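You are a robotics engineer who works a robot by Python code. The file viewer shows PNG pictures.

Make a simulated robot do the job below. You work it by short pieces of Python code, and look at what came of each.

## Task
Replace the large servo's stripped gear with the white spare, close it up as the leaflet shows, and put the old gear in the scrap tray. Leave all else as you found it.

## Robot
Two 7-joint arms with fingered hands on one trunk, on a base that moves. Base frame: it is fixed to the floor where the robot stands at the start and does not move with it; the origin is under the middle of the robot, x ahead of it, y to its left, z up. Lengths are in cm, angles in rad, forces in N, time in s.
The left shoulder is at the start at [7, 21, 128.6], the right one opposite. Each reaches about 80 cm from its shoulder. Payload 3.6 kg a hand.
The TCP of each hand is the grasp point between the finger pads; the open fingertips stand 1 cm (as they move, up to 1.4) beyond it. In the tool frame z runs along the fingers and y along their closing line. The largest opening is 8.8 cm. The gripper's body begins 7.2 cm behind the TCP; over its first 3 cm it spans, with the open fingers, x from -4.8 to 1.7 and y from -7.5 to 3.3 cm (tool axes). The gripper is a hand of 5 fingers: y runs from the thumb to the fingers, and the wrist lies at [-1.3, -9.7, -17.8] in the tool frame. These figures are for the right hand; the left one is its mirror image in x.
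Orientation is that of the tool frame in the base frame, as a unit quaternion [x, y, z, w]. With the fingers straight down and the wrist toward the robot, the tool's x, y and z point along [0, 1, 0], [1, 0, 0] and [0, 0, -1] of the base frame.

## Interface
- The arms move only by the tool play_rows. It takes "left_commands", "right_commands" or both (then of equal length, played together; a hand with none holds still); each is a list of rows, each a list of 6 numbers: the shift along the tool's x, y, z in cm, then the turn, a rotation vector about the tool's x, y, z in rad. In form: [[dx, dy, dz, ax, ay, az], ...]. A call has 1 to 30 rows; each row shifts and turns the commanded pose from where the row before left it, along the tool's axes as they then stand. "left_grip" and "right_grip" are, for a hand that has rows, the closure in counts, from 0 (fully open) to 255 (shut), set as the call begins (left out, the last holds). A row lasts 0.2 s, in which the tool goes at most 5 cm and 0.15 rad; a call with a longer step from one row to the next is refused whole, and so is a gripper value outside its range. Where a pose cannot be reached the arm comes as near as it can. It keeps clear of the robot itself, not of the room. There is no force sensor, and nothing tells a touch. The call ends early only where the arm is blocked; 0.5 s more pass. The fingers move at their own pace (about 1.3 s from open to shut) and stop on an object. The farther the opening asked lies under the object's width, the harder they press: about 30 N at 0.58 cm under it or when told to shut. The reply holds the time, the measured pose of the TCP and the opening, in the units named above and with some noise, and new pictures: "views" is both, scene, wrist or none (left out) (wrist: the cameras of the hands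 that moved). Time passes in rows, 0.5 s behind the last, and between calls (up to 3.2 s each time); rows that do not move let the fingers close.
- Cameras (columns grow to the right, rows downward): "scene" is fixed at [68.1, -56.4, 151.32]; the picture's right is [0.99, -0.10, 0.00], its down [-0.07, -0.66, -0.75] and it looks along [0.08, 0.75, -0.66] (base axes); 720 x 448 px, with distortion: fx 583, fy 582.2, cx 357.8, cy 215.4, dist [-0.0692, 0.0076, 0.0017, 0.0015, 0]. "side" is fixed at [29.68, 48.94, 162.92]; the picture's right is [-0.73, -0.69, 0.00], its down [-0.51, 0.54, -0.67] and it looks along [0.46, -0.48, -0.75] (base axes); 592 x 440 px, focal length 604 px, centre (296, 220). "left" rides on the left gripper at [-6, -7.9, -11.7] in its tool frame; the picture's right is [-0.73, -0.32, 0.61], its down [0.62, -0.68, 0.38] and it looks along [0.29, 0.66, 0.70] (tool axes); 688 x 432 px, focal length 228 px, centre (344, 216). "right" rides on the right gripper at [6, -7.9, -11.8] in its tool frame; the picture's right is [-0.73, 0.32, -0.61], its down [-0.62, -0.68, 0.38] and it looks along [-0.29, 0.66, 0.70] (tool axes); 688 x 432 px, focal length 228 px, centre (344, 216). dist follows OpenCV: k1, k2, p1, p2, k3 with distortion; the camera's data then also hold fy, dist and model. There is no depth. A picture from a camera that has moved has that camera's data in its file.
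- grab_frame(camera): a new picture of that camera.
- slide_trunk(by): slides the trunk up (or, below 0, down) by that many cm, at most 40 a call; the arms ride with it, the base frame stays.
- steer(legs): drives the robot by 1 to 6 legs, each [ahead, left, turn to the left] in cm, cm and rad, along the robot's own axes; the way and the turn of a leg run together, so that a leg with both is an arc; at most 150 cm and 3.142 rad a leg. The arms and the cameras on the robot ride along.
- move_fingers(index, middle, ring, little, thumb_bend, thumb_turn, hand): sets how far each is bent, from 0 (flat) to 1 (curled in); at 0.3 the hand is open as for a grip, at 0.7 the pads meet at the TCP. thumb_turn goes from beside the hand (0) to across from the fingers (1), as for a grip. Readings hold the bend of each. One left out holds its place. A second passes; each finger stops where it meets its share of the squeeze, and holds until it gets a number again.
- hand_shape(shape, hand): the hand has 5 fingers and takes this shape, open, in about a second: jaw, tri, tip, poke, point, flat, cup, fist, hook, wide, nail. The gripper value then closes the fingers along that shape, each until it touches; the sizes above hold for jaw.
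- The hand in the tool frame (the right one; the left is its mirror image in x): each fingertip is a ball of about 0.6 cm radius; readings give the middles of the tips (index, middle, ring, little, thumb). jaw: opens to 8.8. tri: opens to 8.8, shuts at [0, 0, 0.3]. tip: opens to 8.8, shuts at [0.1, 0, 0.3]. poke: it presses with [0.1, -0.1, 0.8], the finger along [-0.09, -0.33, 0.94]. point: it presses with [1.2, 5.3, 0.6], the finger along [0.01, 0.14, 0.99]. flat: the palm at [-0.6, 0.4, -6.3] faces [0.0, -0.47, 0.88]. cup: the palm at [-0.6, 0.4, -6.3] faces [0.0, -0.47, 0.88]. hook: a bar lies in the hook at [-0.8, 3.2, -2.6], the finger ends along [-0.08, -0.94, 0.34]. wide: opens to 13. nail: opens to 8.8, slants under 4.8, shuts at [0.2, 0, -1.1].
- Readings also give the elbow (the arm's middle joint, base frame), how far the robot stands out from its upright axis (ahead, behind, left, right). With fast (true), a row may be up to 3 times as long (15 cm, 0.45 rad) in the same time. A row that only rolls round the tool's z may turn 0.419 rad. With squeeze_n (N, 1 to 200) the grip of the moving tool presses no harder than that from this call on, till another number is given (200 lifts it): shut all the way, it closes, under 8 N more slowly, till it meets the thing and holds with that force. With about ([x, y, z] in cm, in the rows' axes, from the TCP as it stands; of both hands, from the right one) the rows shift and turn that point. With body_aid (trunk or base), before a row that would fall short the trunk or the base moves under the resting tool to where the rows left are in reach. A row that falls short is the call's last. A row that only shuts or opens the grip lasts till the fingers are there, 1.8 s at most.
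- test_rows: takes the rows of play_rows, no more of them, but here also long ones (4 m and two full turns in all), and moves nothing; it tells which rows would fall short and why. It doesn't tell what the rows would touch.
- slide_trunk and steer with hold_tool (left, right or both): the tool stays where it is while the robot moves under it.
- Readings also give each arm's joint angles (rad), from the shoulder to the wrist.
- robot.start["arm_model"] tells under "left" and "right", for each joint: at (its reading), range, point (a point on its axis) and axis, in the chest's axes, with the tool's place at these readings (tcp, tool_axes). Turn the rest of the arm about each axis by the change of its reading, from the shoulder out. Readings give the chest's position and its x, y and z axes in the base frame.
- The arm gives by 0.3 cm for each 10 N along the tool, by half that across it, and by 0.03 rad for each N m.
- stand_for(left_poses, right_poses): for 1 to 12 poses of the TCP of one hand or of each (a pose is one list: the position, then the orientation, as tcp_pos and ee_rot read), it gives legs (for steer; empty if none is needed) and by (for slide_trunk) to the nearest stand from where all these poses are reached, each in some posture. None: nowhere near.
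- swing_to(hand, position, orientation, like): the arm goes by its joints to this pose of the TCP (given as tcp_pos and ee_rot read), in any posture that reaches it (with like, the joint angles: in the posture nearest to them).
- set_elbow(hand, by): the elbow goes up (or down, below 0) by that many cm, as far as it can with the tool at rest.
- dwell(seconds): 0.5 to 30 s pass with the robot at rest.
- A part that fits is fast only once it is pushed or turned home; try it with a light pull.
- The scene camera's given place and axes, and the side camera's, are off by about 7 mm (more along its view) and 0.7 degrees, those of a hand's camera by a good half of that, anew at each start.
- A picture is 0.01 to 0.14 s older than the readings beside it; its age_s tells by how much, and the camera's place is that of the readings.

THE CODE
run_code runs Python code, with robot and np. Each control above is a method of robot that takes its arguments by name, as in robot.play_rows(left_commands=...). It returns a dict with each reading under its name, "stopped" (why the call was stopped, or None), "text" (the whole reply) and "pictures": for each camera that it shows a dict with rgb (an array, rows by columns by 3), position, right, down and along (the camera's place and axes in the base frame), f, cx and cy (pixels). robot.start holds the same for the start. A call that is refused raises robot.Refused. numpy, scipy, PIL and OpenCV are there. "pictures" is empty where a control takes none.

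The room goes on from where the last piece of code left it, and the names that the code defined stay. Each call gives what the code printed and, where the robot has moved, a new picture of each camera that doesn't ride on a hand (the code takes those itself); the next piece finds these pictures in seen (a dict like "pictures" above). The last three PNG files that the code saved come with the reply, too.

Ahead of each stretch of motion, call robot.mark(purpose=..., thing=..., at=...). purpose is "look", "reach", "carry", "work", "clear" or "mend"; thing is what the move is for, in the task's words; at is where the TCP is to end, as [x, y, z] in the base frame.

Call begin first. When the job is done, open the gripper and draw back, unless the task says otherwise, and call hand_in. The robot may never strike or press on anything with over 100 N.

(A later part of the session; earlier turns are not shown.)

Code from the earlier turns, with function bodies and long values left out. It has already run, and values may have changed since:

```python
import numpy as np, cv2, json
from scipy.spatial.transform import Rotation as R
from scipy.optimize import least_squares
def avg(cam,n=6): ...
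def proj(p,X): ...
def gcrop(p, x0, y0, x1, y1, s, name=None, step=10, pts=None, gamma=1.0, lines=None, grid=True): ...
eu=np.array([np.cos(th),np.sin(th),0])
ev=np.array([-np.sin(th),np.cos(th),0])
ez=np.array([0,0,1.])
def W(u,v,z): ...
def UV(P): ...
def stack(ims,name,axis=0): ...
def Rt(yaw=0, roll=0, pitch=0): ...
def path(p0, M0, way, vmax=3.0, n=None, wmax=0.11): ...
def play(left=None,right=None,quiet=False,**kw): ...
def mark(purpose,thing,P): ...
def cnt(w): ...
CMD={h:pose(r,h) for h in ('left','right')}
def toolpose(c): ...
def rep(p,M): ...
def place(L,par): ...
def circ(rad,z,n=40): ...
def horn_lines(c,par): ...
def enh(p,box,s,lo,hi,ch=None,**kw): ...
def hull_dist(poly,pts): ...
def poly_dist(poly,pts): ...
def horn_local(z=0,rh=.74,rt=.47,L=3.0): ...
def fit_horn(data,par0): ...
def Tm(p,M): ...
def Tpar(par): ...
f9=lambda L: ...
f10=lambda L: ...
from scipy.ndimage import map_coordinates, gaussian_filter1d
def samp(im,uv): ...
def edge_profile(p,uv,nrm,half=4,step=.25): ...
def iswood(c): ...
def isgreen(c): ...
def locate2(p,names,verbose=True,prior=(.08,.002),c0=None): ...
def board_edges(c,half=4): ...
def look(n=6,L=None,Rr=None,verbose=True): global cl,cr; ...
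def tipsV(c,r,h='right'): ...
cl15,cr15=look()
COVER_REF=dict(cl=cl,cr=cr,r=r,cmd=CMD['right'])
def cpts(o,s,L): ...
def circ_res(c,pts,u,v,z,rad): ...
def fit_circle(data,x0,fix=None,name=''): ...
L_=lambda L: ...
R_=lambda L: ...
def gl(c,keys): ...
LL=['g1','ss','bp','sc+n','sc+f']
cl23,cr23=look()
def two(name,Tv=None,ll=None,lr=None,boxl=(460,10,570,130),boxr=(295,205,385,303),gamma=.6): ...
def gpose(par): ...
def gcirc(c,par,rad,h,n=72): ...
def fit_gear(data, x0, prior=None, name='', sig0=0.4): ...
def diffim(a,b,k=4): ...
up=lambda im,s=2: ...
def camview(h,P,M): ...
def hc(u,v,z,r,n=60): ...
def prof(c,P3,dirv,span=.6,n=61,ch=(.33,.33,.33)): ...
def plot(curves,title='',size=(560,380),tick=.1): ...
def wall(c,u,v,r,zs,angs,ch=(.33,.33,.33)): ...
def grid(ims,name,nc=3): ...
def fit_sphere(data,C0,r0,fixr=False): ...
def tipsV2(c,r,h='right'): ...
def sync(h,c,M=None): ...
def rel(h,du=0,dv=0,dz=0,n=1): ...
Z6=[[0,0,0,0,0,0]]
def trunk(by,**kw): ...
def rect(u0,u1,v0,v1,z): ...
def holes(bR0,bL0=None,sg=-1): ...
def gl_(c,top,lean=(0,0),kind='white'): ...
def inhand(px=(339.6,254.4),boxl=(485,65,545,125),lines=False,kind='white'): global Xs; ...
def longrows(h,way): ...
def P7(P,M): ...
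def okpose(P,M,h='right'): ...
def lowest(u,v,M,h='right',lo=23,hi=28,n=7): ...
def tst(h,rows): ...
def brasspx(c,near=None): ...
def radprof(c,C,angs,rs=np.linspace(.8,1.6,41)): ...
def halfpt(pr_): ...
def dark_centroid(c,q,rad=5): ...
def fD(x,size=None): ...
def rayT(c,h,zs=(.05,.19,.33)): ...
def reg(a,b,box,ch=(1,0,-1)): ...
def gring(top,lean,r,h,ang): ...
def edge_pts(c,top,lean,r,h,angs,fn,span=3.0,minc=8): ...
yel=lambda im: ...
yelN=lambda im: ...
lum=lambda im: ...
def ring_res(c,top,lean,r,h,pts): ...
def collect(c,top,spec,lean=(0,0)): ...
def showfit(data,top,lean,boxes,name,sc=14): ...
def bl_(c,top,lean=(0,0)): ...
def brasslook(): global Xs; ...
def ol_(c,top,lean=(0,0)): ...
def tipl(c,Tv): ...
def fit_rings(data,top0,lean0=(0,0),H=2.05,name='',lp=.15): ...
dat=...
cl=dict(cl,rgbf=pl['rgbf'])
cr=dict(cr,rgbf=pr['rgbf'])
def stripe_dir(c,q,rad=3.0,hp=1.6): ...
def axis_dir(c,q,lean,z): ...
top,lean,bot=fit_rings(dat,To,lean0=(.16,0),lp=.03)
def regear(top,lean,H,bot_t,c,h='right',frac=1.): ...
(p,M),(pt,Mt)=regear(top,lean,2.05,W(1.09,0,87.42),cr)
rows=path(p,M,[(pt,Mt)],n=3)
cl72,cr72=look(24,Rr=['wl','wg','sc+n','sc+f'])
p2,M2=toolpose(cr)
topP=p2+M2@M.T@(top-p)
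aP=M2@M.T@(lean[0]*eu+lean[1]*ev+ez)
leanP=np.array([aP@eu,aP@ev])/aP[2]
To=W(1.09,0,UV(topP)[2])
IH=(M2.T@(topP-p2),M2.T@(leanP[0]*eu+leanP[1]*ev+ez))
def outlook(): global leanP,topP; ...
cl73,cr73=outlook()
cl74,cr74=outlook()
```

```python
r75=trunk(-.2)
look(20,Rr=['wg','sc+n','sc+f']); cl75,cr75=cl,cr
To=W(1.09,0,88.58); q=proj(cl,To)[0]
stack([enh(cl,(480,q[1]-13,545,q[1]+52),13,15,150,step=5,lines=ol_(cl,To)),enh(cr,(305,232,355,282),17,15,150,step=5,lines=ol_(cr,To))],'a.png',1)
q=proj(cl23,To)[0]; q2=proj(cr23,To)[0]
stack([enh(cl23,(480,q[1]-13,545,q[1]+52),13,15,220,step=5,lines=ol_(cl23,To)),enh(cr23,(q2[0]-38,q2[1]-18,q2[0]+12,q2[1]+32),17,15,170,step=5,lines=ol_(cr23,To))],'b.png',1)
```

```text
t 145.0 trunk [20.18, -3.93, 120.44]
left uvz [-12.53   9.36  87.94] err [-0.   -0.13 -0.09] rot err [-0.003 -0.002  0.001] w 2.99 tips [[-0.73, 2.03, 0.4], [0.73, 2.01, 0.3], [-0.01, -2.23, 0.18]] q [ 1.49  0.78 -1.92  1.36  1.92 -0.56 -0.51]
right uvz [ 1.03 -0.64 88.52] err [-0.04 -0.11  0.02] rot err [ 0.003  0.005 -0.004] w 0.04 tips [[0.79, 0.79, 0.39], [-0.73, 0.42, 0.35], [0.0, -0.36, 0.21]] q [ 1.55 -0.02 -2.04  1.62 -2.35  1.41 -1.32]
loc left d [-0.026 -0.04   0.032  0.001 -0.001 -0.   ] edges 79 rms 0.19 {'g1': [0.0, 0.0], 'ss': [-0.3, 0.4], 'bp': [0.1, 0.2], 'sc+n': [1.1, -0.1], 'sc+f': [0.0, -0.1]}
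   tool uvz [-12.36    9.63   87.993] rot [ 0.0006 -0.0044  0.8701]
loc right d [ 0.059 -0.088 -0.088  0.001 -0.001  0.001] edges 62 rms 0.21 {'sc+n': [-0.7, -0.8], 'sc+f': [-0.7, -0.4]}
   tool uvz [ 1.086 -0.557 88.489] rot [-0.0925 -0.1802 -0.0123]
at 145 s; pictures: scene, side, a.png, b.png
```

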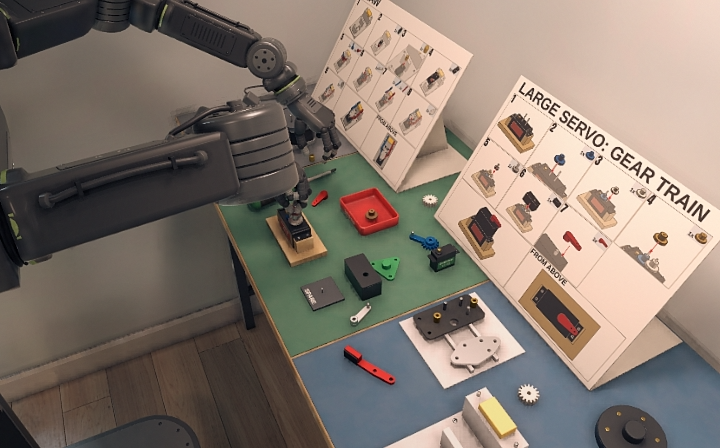

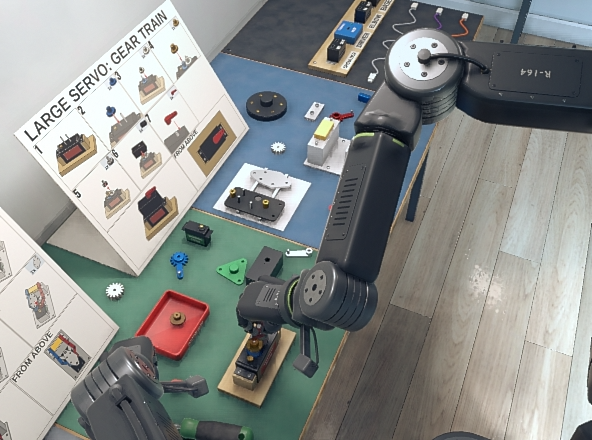

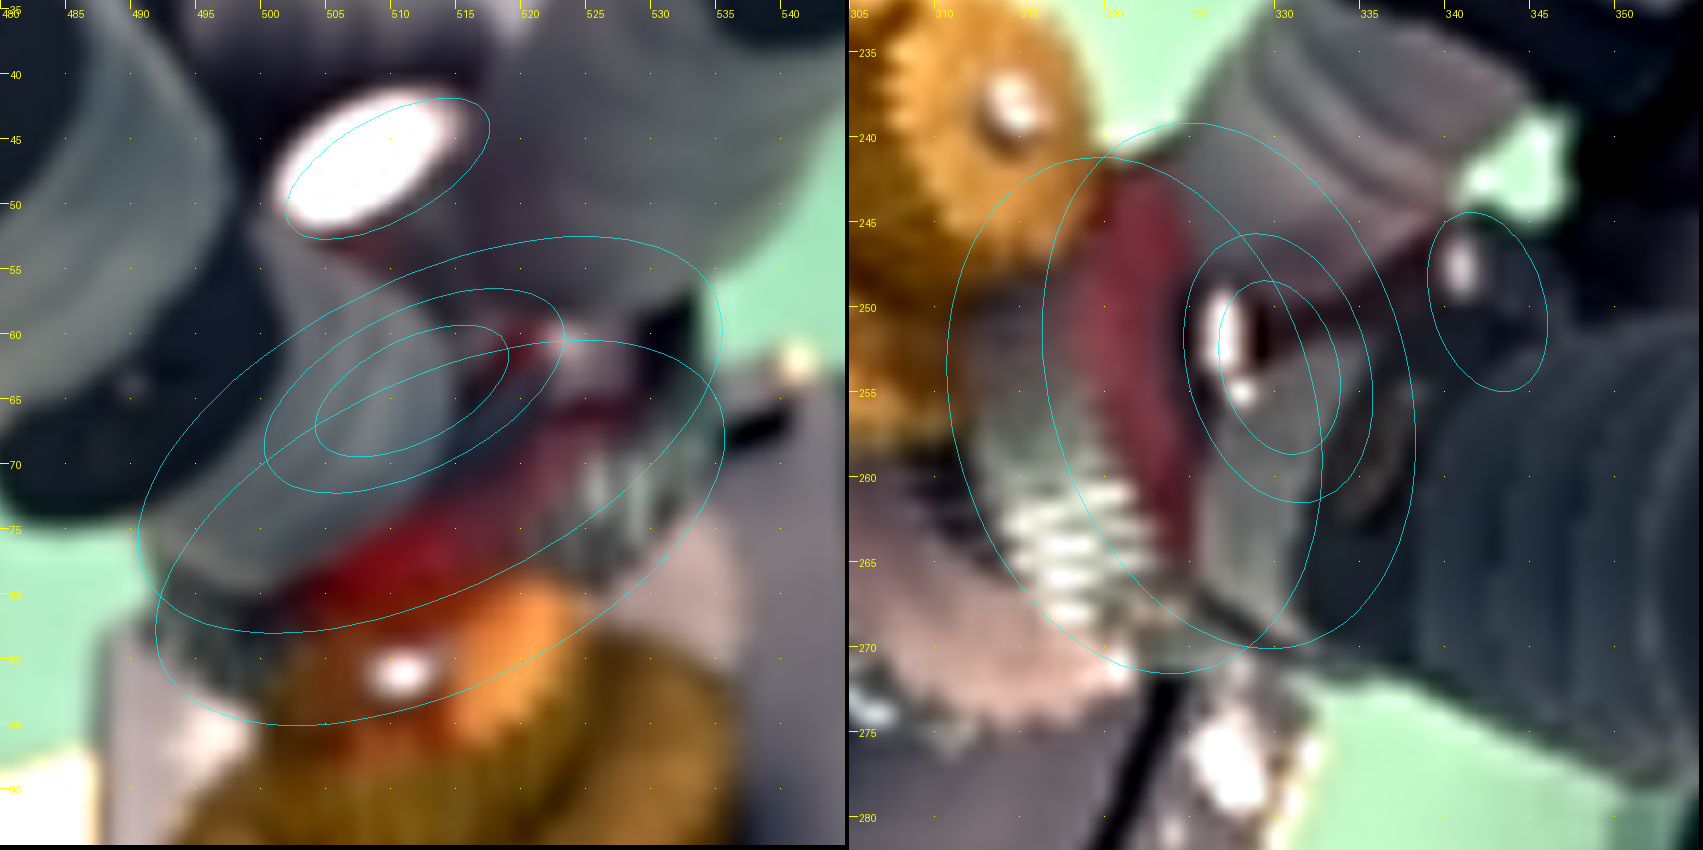

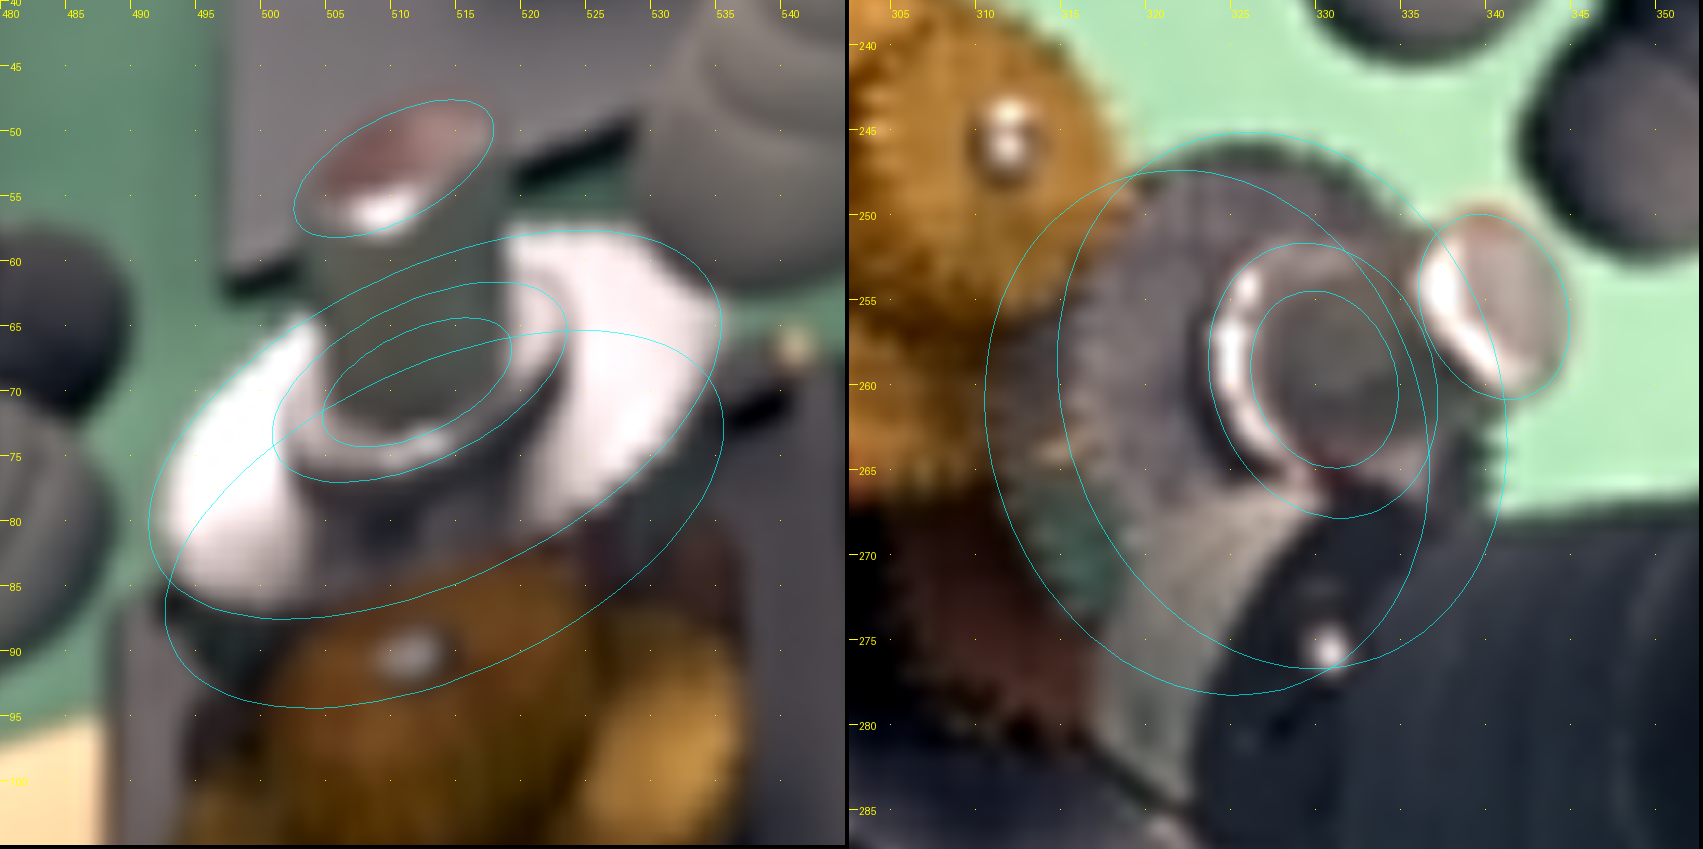

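```python
mark('clear','output gear',W(1.1,-.5,91))
r76=play(right=Z6*2,right_grip=cnt(2.2))
look(20,Rr=['wg','sc+n','sc+f']); cl76,cr76=cl,cr
To=W(1.09,0,88.58); q=proj(cl,To)[0]
stack([enh(cl,(480,q[1]-13,545,q[1]+52),13,15,220,step=5,lines=ol_(cl,To)),enh(cr,(305,232,355,282),17,15,170,step=5,lines=ol_(cr,To))],'a.png',1)
```

```text
t 146.2 trunk [20.19, -3.95, 120.45]
left uvz [-12.56   9.36  87.91] err [-0.04 -0.13 -0.12] rot err [-0.002 -0.004  0.002] w 2.99 tips [[-0.73, 2.03, 0.4], [0.73, 2.01, 0.3], [-0.01, -2.23, 0.18]] q [ 1.48  0.78 -1.92  1.36  1.92 -0.56 -0.51]
right uvz [ 1.07 -0.64 88.5 ] err [ 0.   -0.11 -0.  ] rot err [0.004 0.007 0.001] w 2.28 tips [[0.81, 1.74, 0.43], [-0.7, 1.74, 0.27], [-0.02, -1.85, 0.17]] q [ 1.55 -0.01 -2.04  1.62 -2.35  1.41 -1.32]
loc left d [-0.027 -0.02   0.013  0.001 -0.001 -0.   ] edges 80 rms 0.19 {'g1': [-0.0, -0.0], 'ss': [-0.1, 0.2], 'bp': [0.2, 0.2], 'sc+n': [0.8, -0.3], 'sc+f': [0.3, -0.4]}
   tool uvz [-12.412   9.617  87.968] rot [ 0.0008 -0.0041  0.87  ]
loc right d [ 0.068 -0.094 -0.089  0.001 -0.001  0.   ] edges 62 rms 0.21 {'sc+n': [-1.1, -0.9], 'sc+f': [-0.4, -0.3]}
   tool uvz [ 1.124 -0.549 88.474] rot [-0.0923 -0.1799 -0.0117]
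at 146 s; pictures: scene, side, a.png
```

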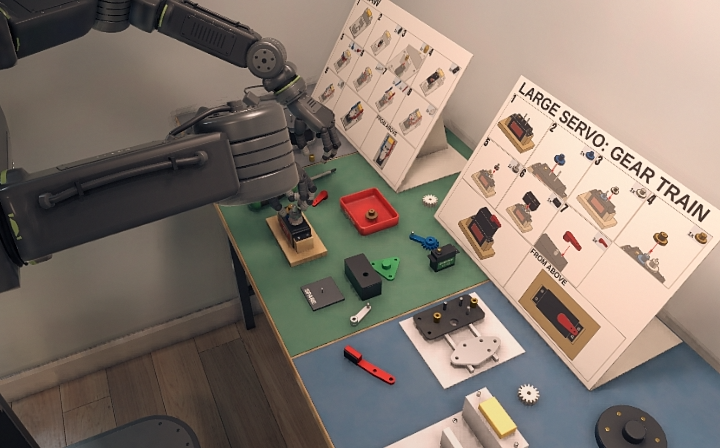

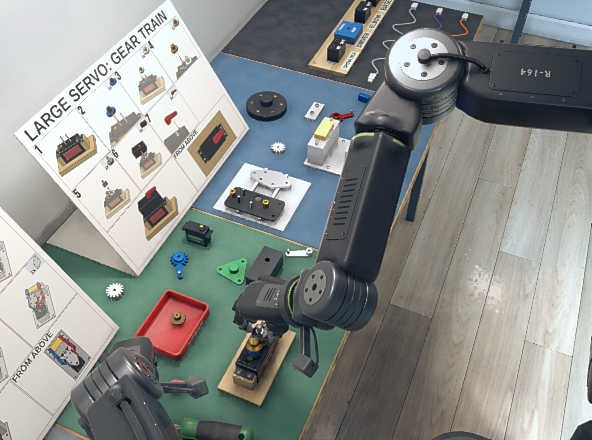

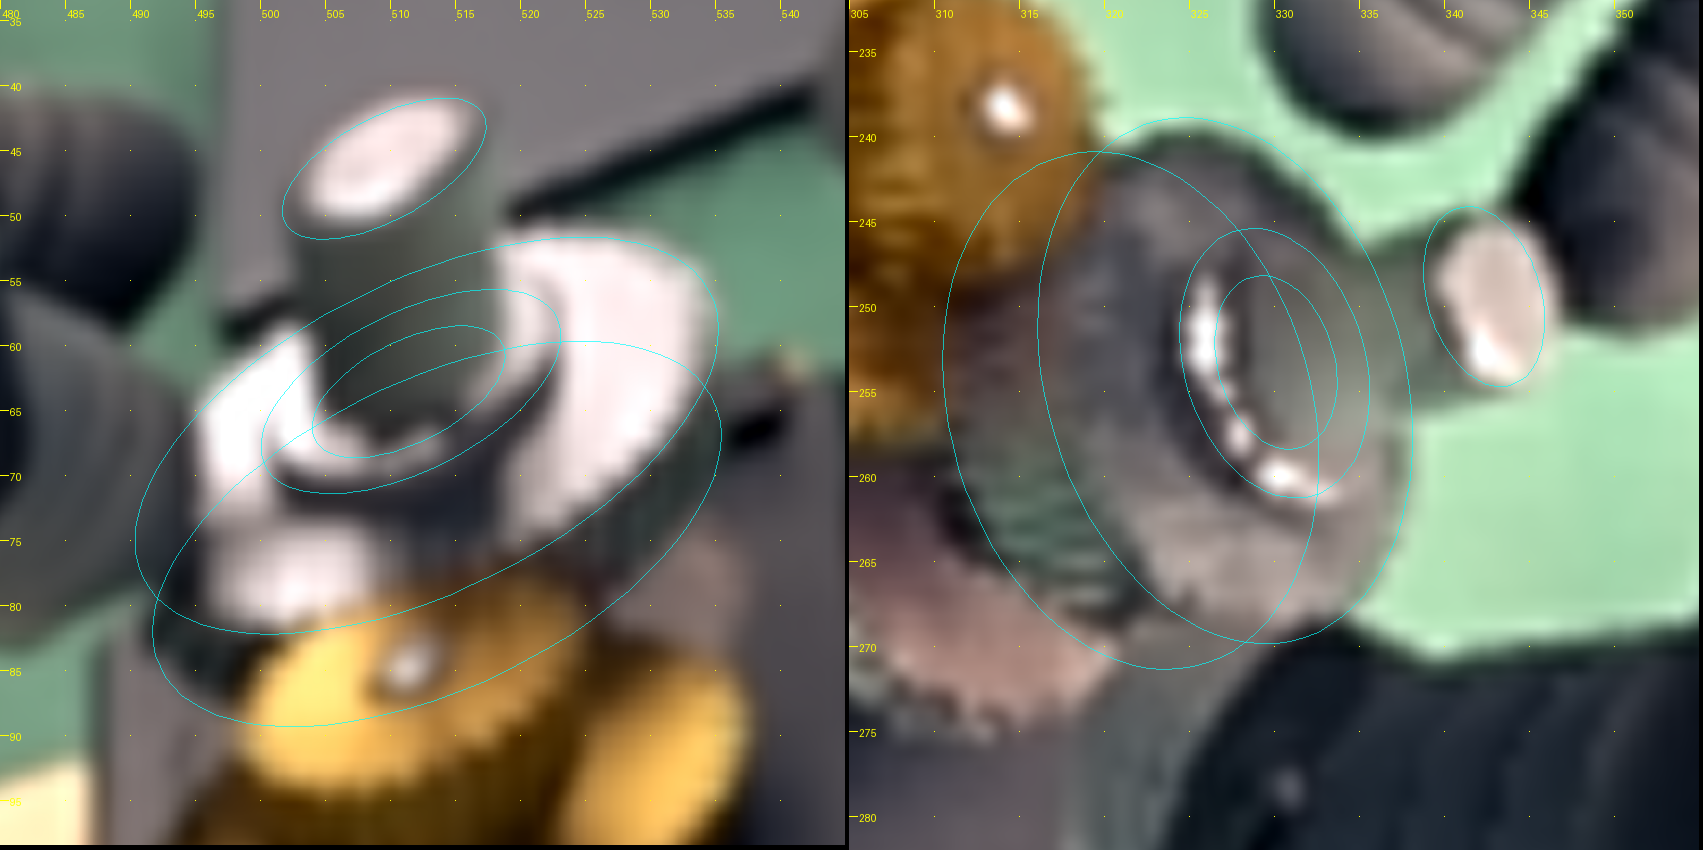

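```python
Mc=Rt(0,0,-.02)
sync('right',cr); p0=UV(CMD['right'][0]); M0=CMD['right'][1]
mark('reach','cover',W(15.3,6.05,82.65))
way=[(W(p0[0],p0[1],90.6),M0),(W(5,1.5,91.5),Rt(0,-.08,-.05)),(W(13.5,5.4,88.5),Mc),(W(15.3,6.05,85.3),Mc)]
rows=path(*CMD['right'],way,vmax=3.0)
print(len(rows),tst('right',rows))
r77=play(right=rows,right_grip=cnt(5.0))
pl=avg('left',12); pr=avg('right',12)
cl=cl77=locate2(pl,LL); cr=cr77=locate2(pr,['sc+n','sc+f'])
def boxl(c,cu,cv,z0,yaw=0,L=7.1,Wd=3.5,H=3.3,tilt=(0,0)):
    Q=R.from_rotvec(tilt[0]*eu+tilt[1]*ev+yaw*ez).as_matrix(); C=W(cu,cv,z0); P=lambda a,b,h:C+Q@(a*eu+b*ev+h*ez)
    k=[(-L/2,-Wd/2),(L/2,-Wd/2),(L/2,Wd/2),(-L/2,Wd/2),(-L/2,-Wd/2)]
    out=[proj(c,[P(a,b,h) for a,b in k]) for h in (0,H)]+[proj(c,[P(a,b,0),P(a,b,H)]) for a,b in k[:4]]
    t=np.linspace(0,2*np.pi,30); out.append(proj(c,[P(1.09+.47*np.cos(x),.47*np.sin(x),H) for x in t])); return out
a=gcrop(cl,415,0,500,100,9,gamma=.55,step=10,lines=boxl(cl,15.3,6.1,80)); b=gcrop(cr,260,200,380,310,8,gamma=.55,step=10,lines=boxl(cr,15.3,6.1,80))
stack([a,b],'a.png',1)
stack([cl['rgb'],cr['rgb']],'b.png')
```

```text
9 every row is in reach
t 149.3 trunk [20.12, -3.98, 120.1]
left uvz [-12.52   9.36  87.92] err [ 0.   -0.13 -0.11] rot err [ 0.    -0.004  0.002] w 2.99 tips [[-0.73, 2.03, 0.4], [0.73, 2.01, 0.3], [-0.01, -2.23, 0.18]] q [ 1.49  0.78 -1.92  1.37  1.92 -0.56 -0.51]
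right uvz [15.2   6.07 85.24] err [-0.1   0.02 -0.06] rot err [0.005 0.003 0.007] w 4.86 tips [[0.79, 3.08, 0.33], [-0.64, 3.08, 0.2], [0.05, -3.18, 0.21]] q [ 1.55  0.44 -2.1   1.67 -2.44  0.98 -1.44]
loc left d [-0.029 -0.019  0.005  0.001 -0.001 -0.   ] edges 80 rms 0.19 {'g1': [-0.1, 0.0], 'ss': [-0.0, 0.4], 'bp': [0.1, 0.1], 'sc+n': [1.4, -0.2], 'sc+f': [0.2, 0.1]}
   tool uvz [-12.381   9.609  87.984] rot [ 0.0009 -0.0036  0.87  ]
loc right d [ 0.063 -0.008 -0.012  0.001 -0.001 -0.001] edges 46 rms 0.09 {}
   tool uvz [15.318  6.028 85.283] rot [-0.0144  0.0036  0.0038]
at 149 s; pictures: scene, side, a.png, b.png
```

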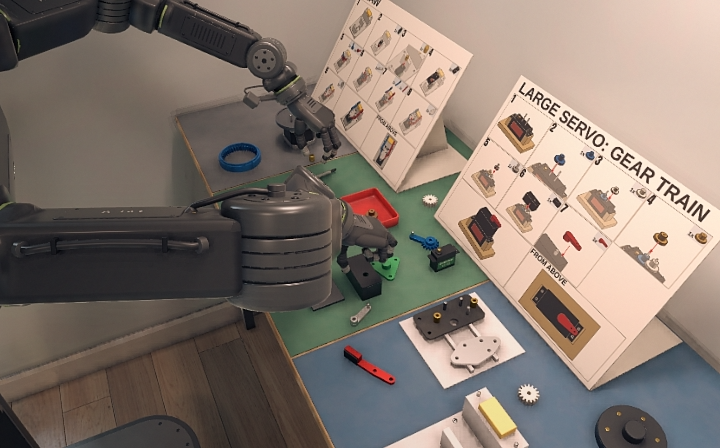

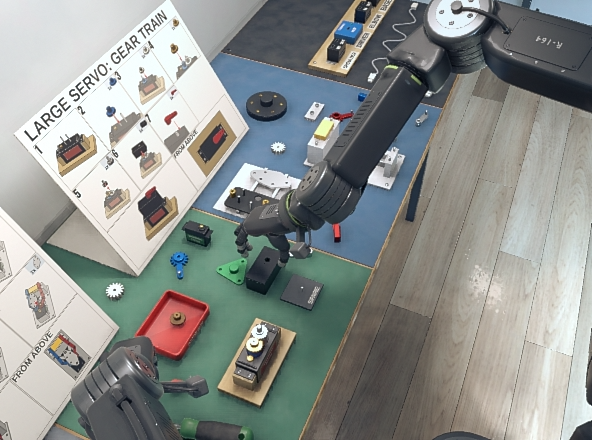

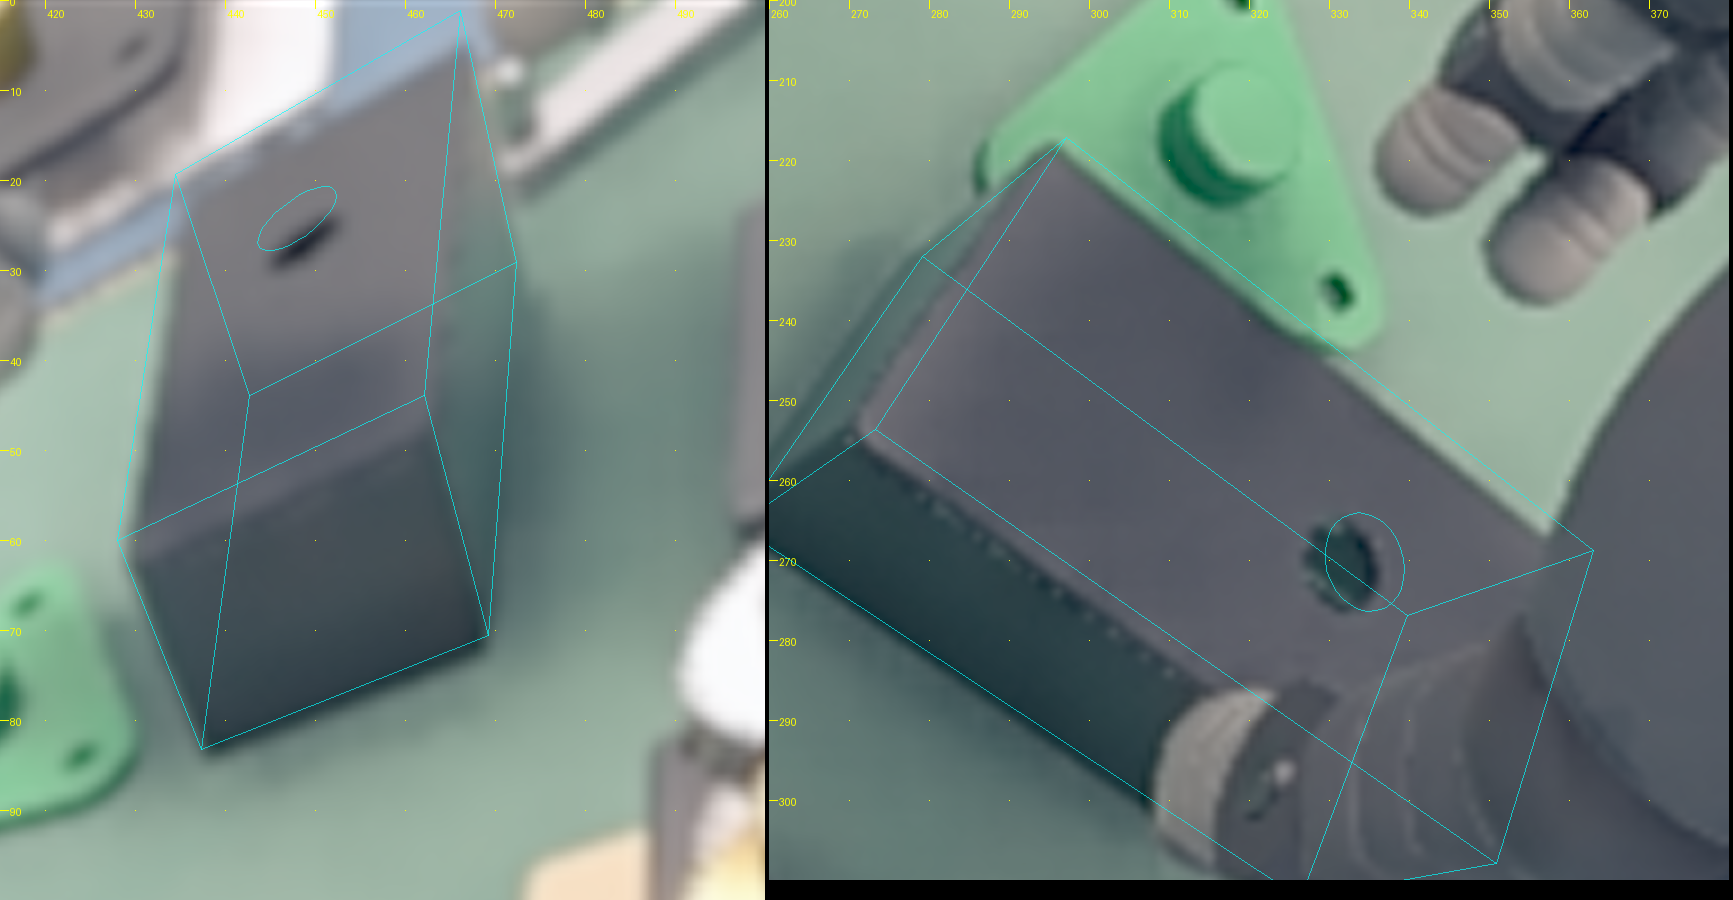

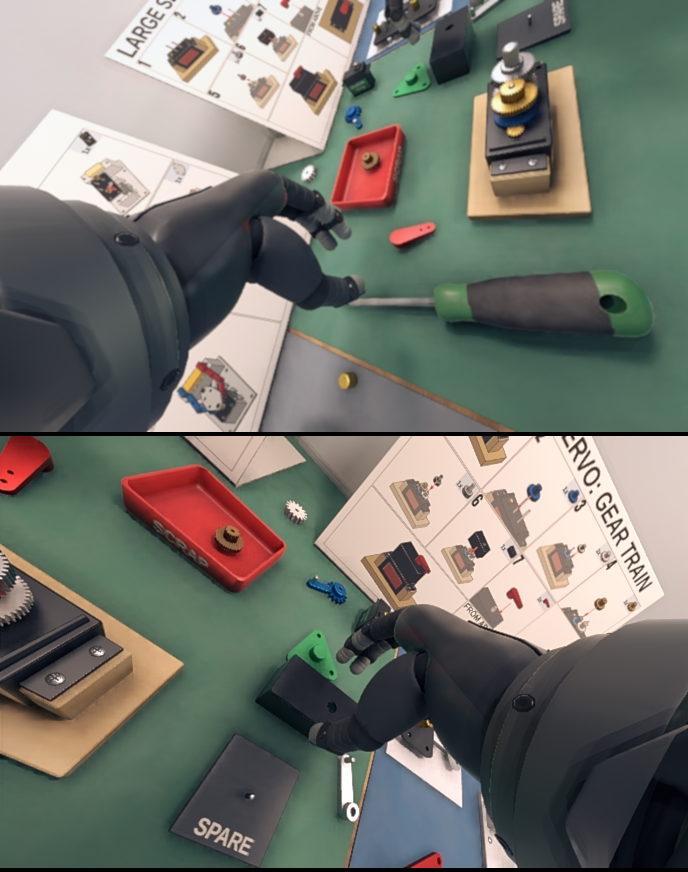

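```python
print(type(COVER_REF),[type(x) for x in COVER_REF] if isinstance(COVER_REF,(tuple,list)) else COVER_REF.keys())
a=enh(cl,(420,0,485,95),10,10,130,step=5,gamma=.8); b=enh(cr,(250,210,365,310),9,10,110,step=5,gamma=.8)
stack([a,b],'a.png',1)
a=enh(cl15,(465,15,570,190),5.5,10,130,step=10,gamma=.8); b=enh(cr15,(240,190,370,310),8,10,110,step=10,gamma=.8)
stack([a,b],'b.png',1)
```

```text
<class 'dict'> dict_keys(['cl', 'cr', 'r', 'cmd'])
at 149 s; pictures: a.png, b.png
```

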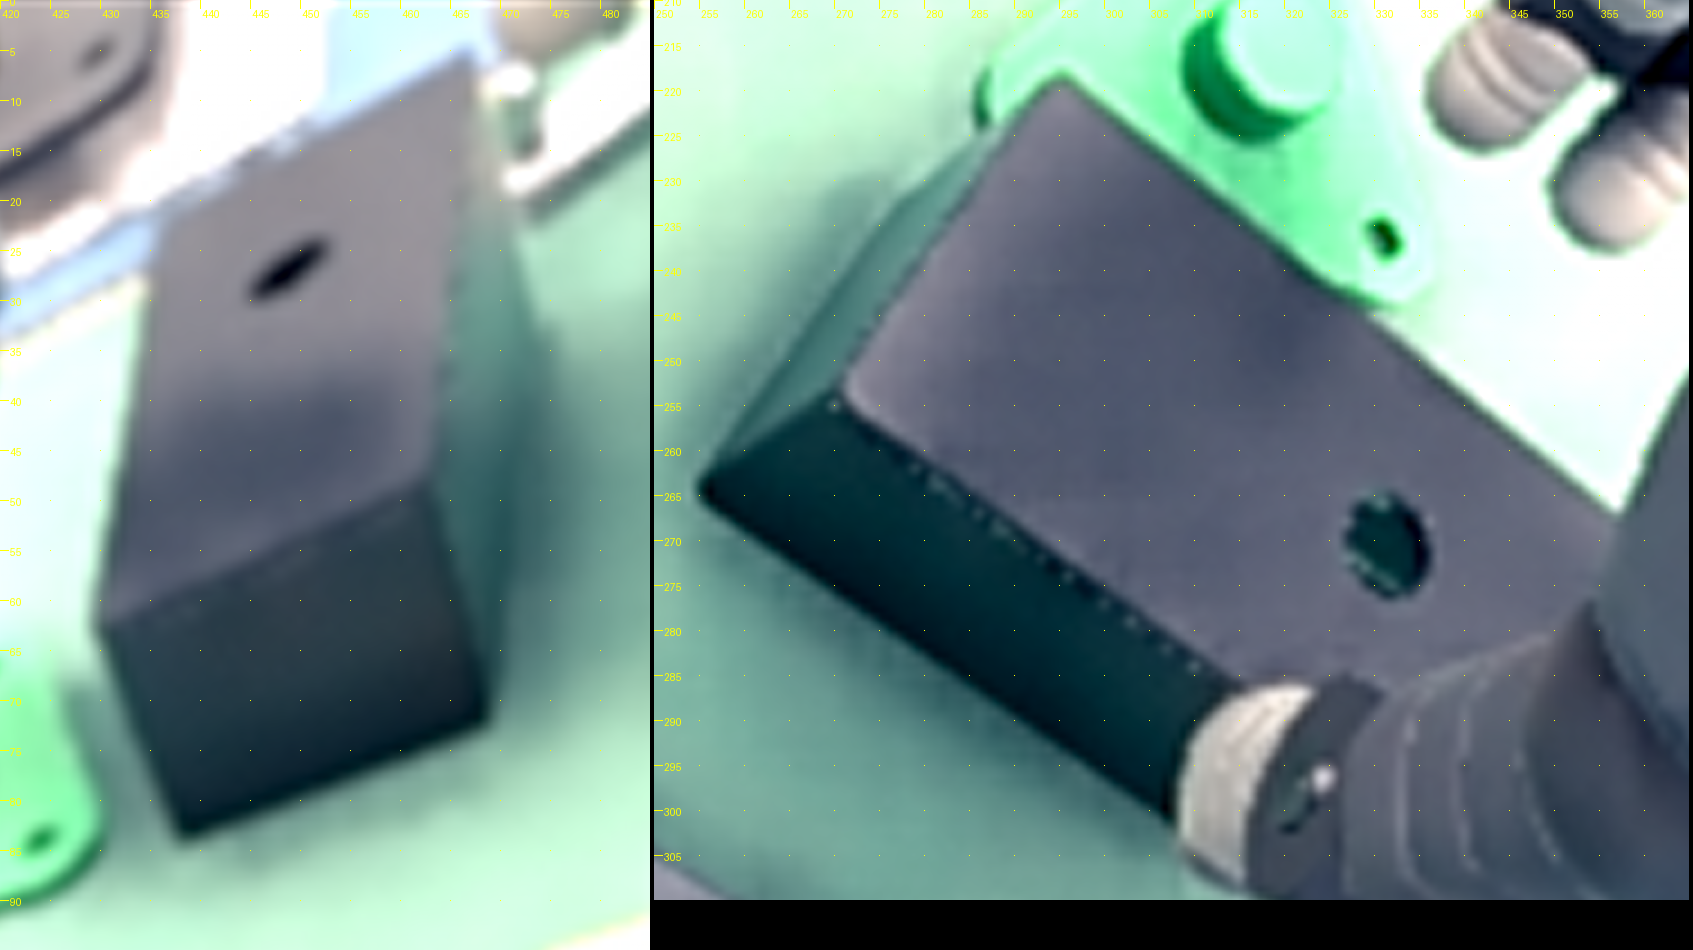

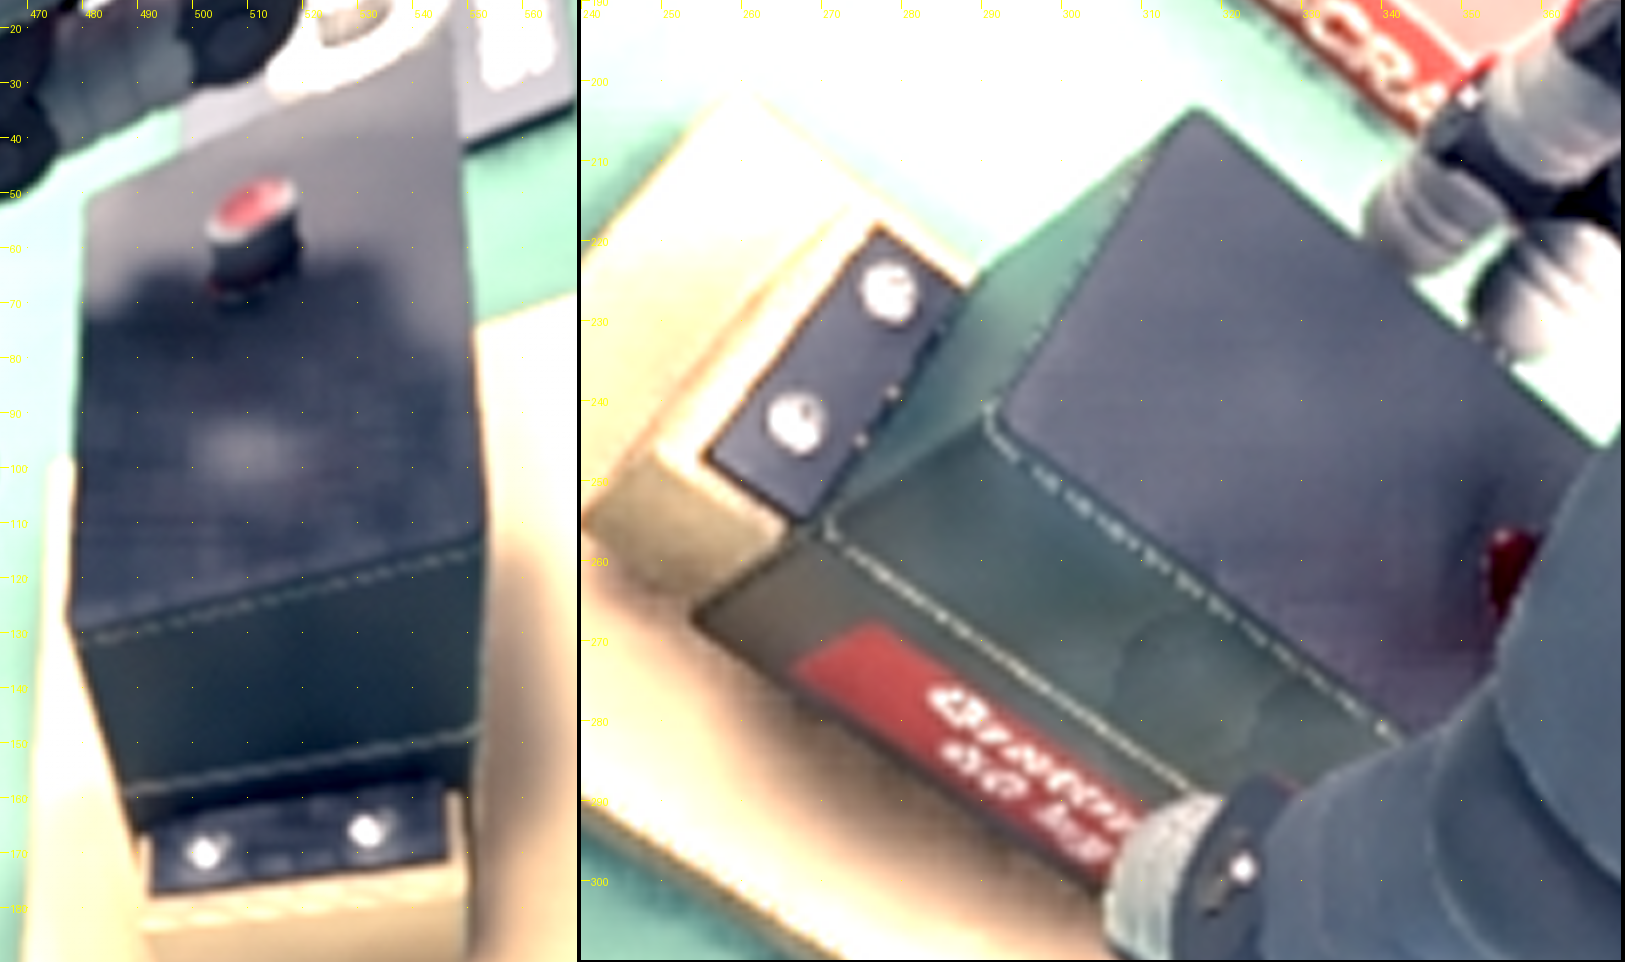

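```python
def boxP(x,dim):
    Q=R.from_rotvec(x[3]*eu+x[4]*ev+x[5]*ez).as_matrix(); C=W(*x[:3]); L,Wd,H=dim
    return lambda a,b,h:C+Q@(a*L/2*eu+b*Wd/2*ev+h*H*ez)
EDG={'tN':((-1,-1,1),(1,-1,1)),'tF':((-1,1,1),(1,1,1)),'tL':((-1,-1,1),(-1,1,1)),'tR':((1,-1,1),(1,1,1)),'bN':((-1,-1,0),(1,-1,0)),'bL':((-1,-1,0),(-1,1,0)),'bF':((-1,1,0),(1,1,0)),'vLN':((-1,-1,0),(-1,-1,1)),'vLF':((-1,1,0),(-1,1,1)),'vRN':((1,-1,0),(1,-1,1))}
def box_edges(c,x,dim,spec,span=2.5):
    P=boxP(x,dim); im=cv2.GaussianBlur(np.sqrt(c['rgbf']),(0,0),.6); out=[]
    for nm,t0_,t1_,n in spec:
        A,B=[np.array(k,float) for k in EDG[nm]]
        for t in np.linspace(t0_,t1_,n):
            k=A+t*(B-A); q=proj(c,[P(*k),P(*(k+.01*(B-A)))]); d=q[1]-q[0]; d/=np.linalg.norm(d); nn=np.array([d[1],-d[0]]); s=np.arange(-span,span+.01,.1)
            if not(4<q[0,0]<683 and 4<q[0,1]<427): continue
            v=np.stack([np.mean([map_coordinates(im[...,j],[q[0,1]+s*nn[1]+m*d[1],q[0,0]+s*nn[0]+m*d[0]],order=3,prefilter=False) for m in (-1.5,0,1.5)],0) for j in range(3)],1)
            g=np.linalg.norm(np.gradient(v,.1,axis=0),axis=1); i=int(g.argmax())
            if 1<i<len(s)-2 and g[i]>.35: out.append((c,k,q[0]+s[i]*nn,nn,nm))
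    return out
def fit_box(specs,x0,dim,free_dim=False,prior=None,its=(3.5,2.2,1.6),name='',extra=None):
    x=np.array(x0,float); dim=np.array(dim,float); pr_=np.array(prior if prior is not None else [1,1,1,.1,.1,.1])
    for sp in its:
        E=sum([box_edges(c,x,dim,s_,sp) for c,s_ in specs],[])
        def f(y):
            d=y[6:] if free_dim else dim; P=boxP(y[:6],d)
            r_=[(proj(c,P(*k))[0]-q)@nn/.35 for c,k,q,nn,_ in E]
            return np.r_[r_,(y[:6]-x0)/pr_,extra(y,d) if extra else []]
        s=least_squares(f,np.r_[x,dim] if free_dim else x,loss='soft_l1',x_scale=[1,1,1,.3,.3,.3]+([1]*3 if free_dim else [])); x=s.x[:6]
        if free_dim: dim=s.x[6:]
    sd=np.sqrt(np.diag(np.linalg.inv(s.jac.T@s.jac)))
    print(name,'pos',x[:3].round(3),'rot deg',np.degrees(x[3:]).round(2),'dim',dim.round(3),'n',len(E),'rms',np.sqrt((s.fun[:len(E)]**2).mean()).round(2),'sd',sd[:3].round(3),np.degrees(sd[3:6]).round(2))
    return x,dim,E
def box_lines(c,x,dim):
    P=boxP(x,dim); return [proj(c,[P(*a),P(*b)]) for a,b in EDG.values()]
def showbox(E,x,dim,views,name):
    stack([gcrop(c,*box,s_,gamma=.55,step=10,lines=box_lines(c,x,dim),pts=[e[2] for e in E if e[0] is c]) for c,box,s_ in views],name,1)
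spL=[('tF',.08,.92,10),('tN',.08,.92,10),('tR',.65,.92,3),('tL',.1,.9,6),('vLF',.15,.85,4),('vLN',.15,.85,4)]
spR=[('tF',.05,.4,7),('tL',.1,.9,6),('tN',.05,.5,7),('vLF',.15,.85,5),('vLN',.15,.85,4)]
xr,dimr,E=fit_box([(cl15,spL),(cr15,spR)],[0,0,84.57,0,0,0],(7.1,3.5,3.28),True,[1,1,.001,.001,.001,.1],name='seated')
showbox(E,xr,dimr,[(cl15,(465,15,570,175),5.5),(cr15,(250,190,370,300),8)],'a.png')
spL2=[('tF',.08,.92,10),('tN',.08,.92,6),('tR',.1,.9,6),('tL',.1,.9,6),('vLF',.15,.85,4),('vLN',.15,.85,4),('bL',.1,.9,6)]
spR2=[('tF',.05,.85,12),('tL',.1,.9,6),('tN',.05,.55,7),('vLN',.15,.85,4),('bN',.05,.65,9),('bL',.1,.9,5)]
xm,dimm,E=fit_box([(cl,spL2),(cr,spR2)],[15.2,6.08,80,0,0,0],(7.1,3.5,3.1),True,[1,1,1,.001,.001,.1],name='mat')
showbox(E,xm,dimm,[(cl,(420,0,485,95),9),(cr,(250,210,365,310),9)],'b.png')
```

```text
seated pos [-0.061 -0.02  84.57 ] rot deg [ 0.01 -0.03 -0.31] dim [7.109 3.504 3.337] n 61 rms 1.43 sd [0.019 0.006 0.001] [0.06 0.07 0.12]
mat pos [15.398  6.057 79.909] rot deg [ 0.   -0.01 -0.52] dim [7.632 3.527 3.152] n 78 rms 0.88 sd [0.035 0.012 0.021] [0.06 0.06 0.17]
at 149 s; pictures: a.png, b.png
```

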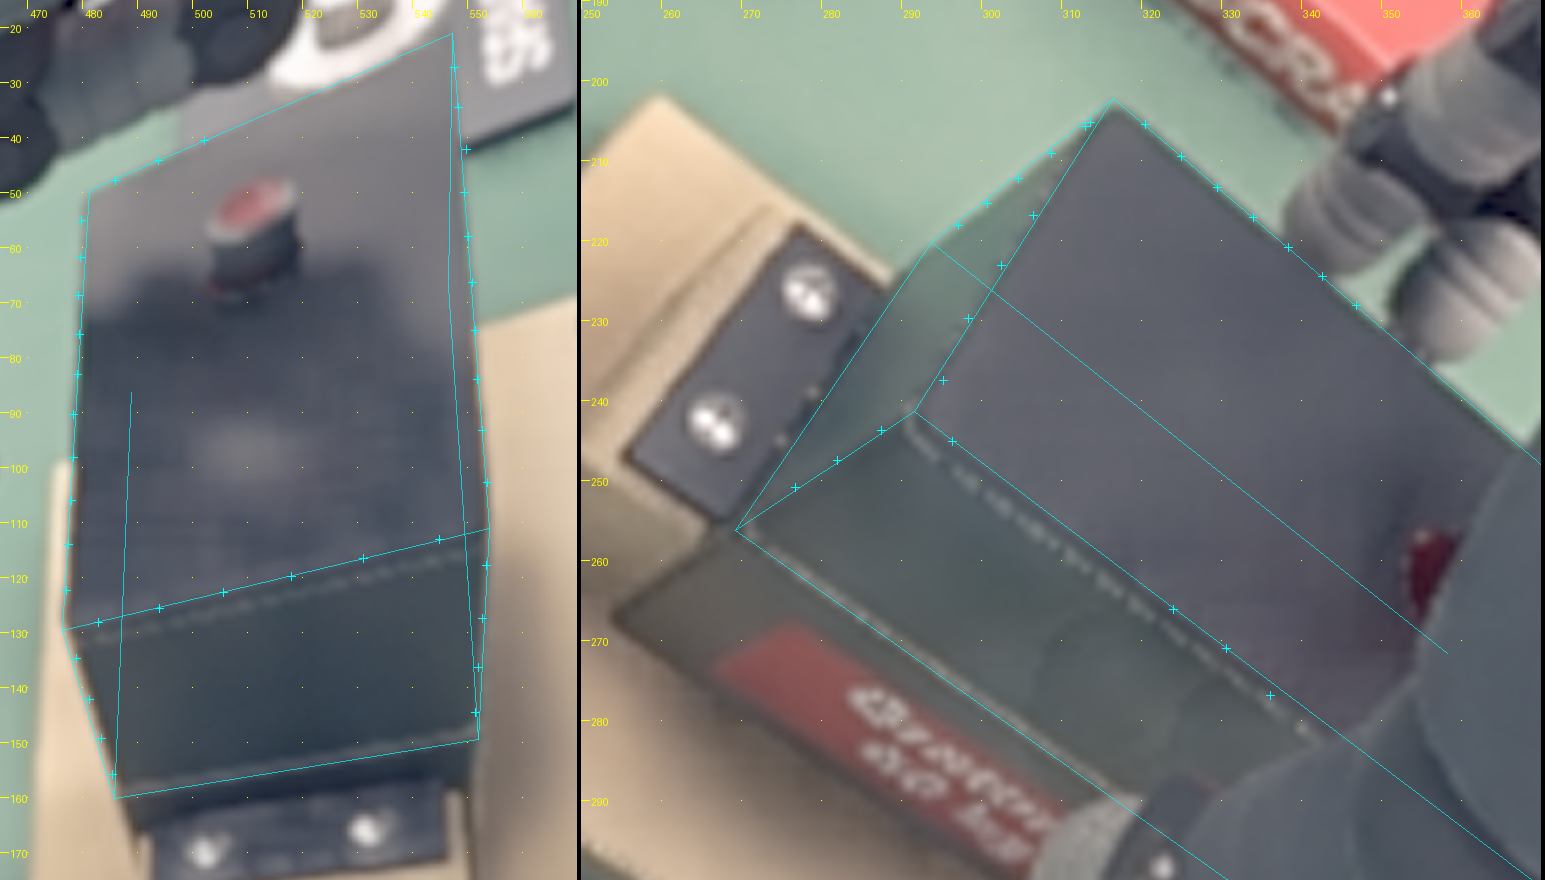

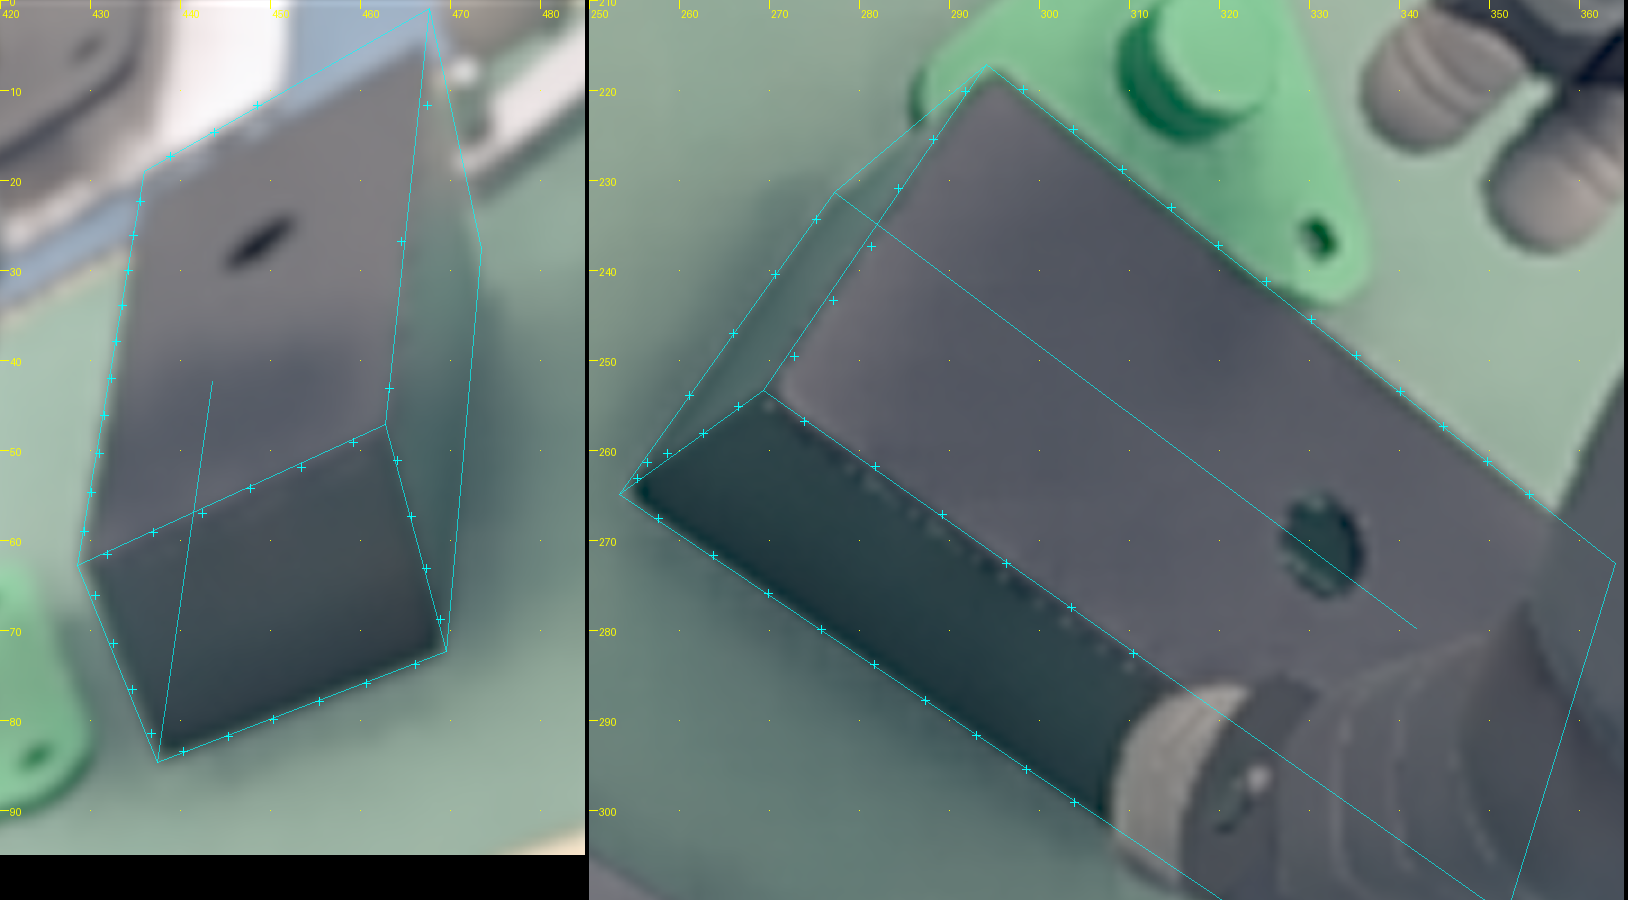

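```python
DIMC=np.array([7.11,3.51,3.17])
r78=play(right=rel('right',-.05,-.04,-1.0)+rel('right',-.04,-.03,-1.1)+rel('right',-.02,-.02,-.72),right_grip=cnt(4.45),quiet=True)
r79=play(right=Z6*5,right_grip=cnt(2.6),squeeze_n=4.0)
pl=avg('left',12); pr=avg('right',12)
cl=cl79=locate2(pl,LL); cr=cr79=locate2(pr,['sc+n','sc+f'])
spL3=[('tF',.05,.3,4),('tN',.05,.3,3),('tL',.1,.9,6),('vLF',.15,.85,4),('vLN',.15,.85,4),('bL',.1,.9,6)]
spR3=[('tF',.05,.35,7),('tL',.1,.9,6),('tN',.05,.45,7),('vLN',.15,.85,4),('bN',.05,.6,9),('vLF',.2,.8,3)]
x79,_,E=fit_box([(cl,spL3),(cr,spR3)],[15.14,6.06,79.9,0,0,-.009],DIMC,name='gripped')
showbox(E,x79,DIMC,[(cl,(410,0,495,95),9),(cr,(265,190,380,300),8)],'a.png')
```

```text
t 152.1 trunk [20.12, -3.97, 120.1]
left uvz [-12.52   9.36  87.92] err [ 0.   -0.13 -0.11] rot err [-0.001 -0.005 -0.001] w 2.99 tips [[-0.73, 2.03, 0.4], [0.73, 2.01, 0.3], [-0.01, -2.23, 0.18]] q [ 1.49  0.78 -1.92  1.37  1.92 -0.56 -0.51]
right uvz [15.1   5.82 82.43] err [-0.09 -0.14 -0.05] rot err [0.005 0.003 0.007] w 3.26 tips [[0.79, 2.18, 0.33], [-0.6, 2.2, 0.34], [-0.03, -2.28, 0.2]] q [ 1.48  0.42 -2.11  1.62 -2.5   0.96 -1.4 ]
loc left d [-0.027 -0.02  -0.     0.001 -0.001 -0.   ] edges 80 rms 0.2 {'g1': [-0.1, 0.0], 'ss': [-0.0, 0.3], 'bp': [0.0, 0.2], 'sc+n': [1.1, -0.4], 'sc+f': [0.2, 0.2]}
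   tool uvz [-12.392   9.609  87.987] rot [ 0.001  -0.0036  0.8698]
loc right d [ 0.028  0.067 -0.061  0.001  0.     0.   ] edges 34 rms 0.1 {}
   tool uvz [15.126  5.786 82.409] rot [-0.0134  0.0017  0.0046]
gripped pos [15.167  5.786 79.97 ] rot deg [-0.1  -1.03 -0.21] dim [7.11 3.51 3.17] n 57 rms 1.27 sd [0.026 0.019 0.029] [0.22 0.53 0.31]
at 152 s; pictures: scene, side, a.png
```

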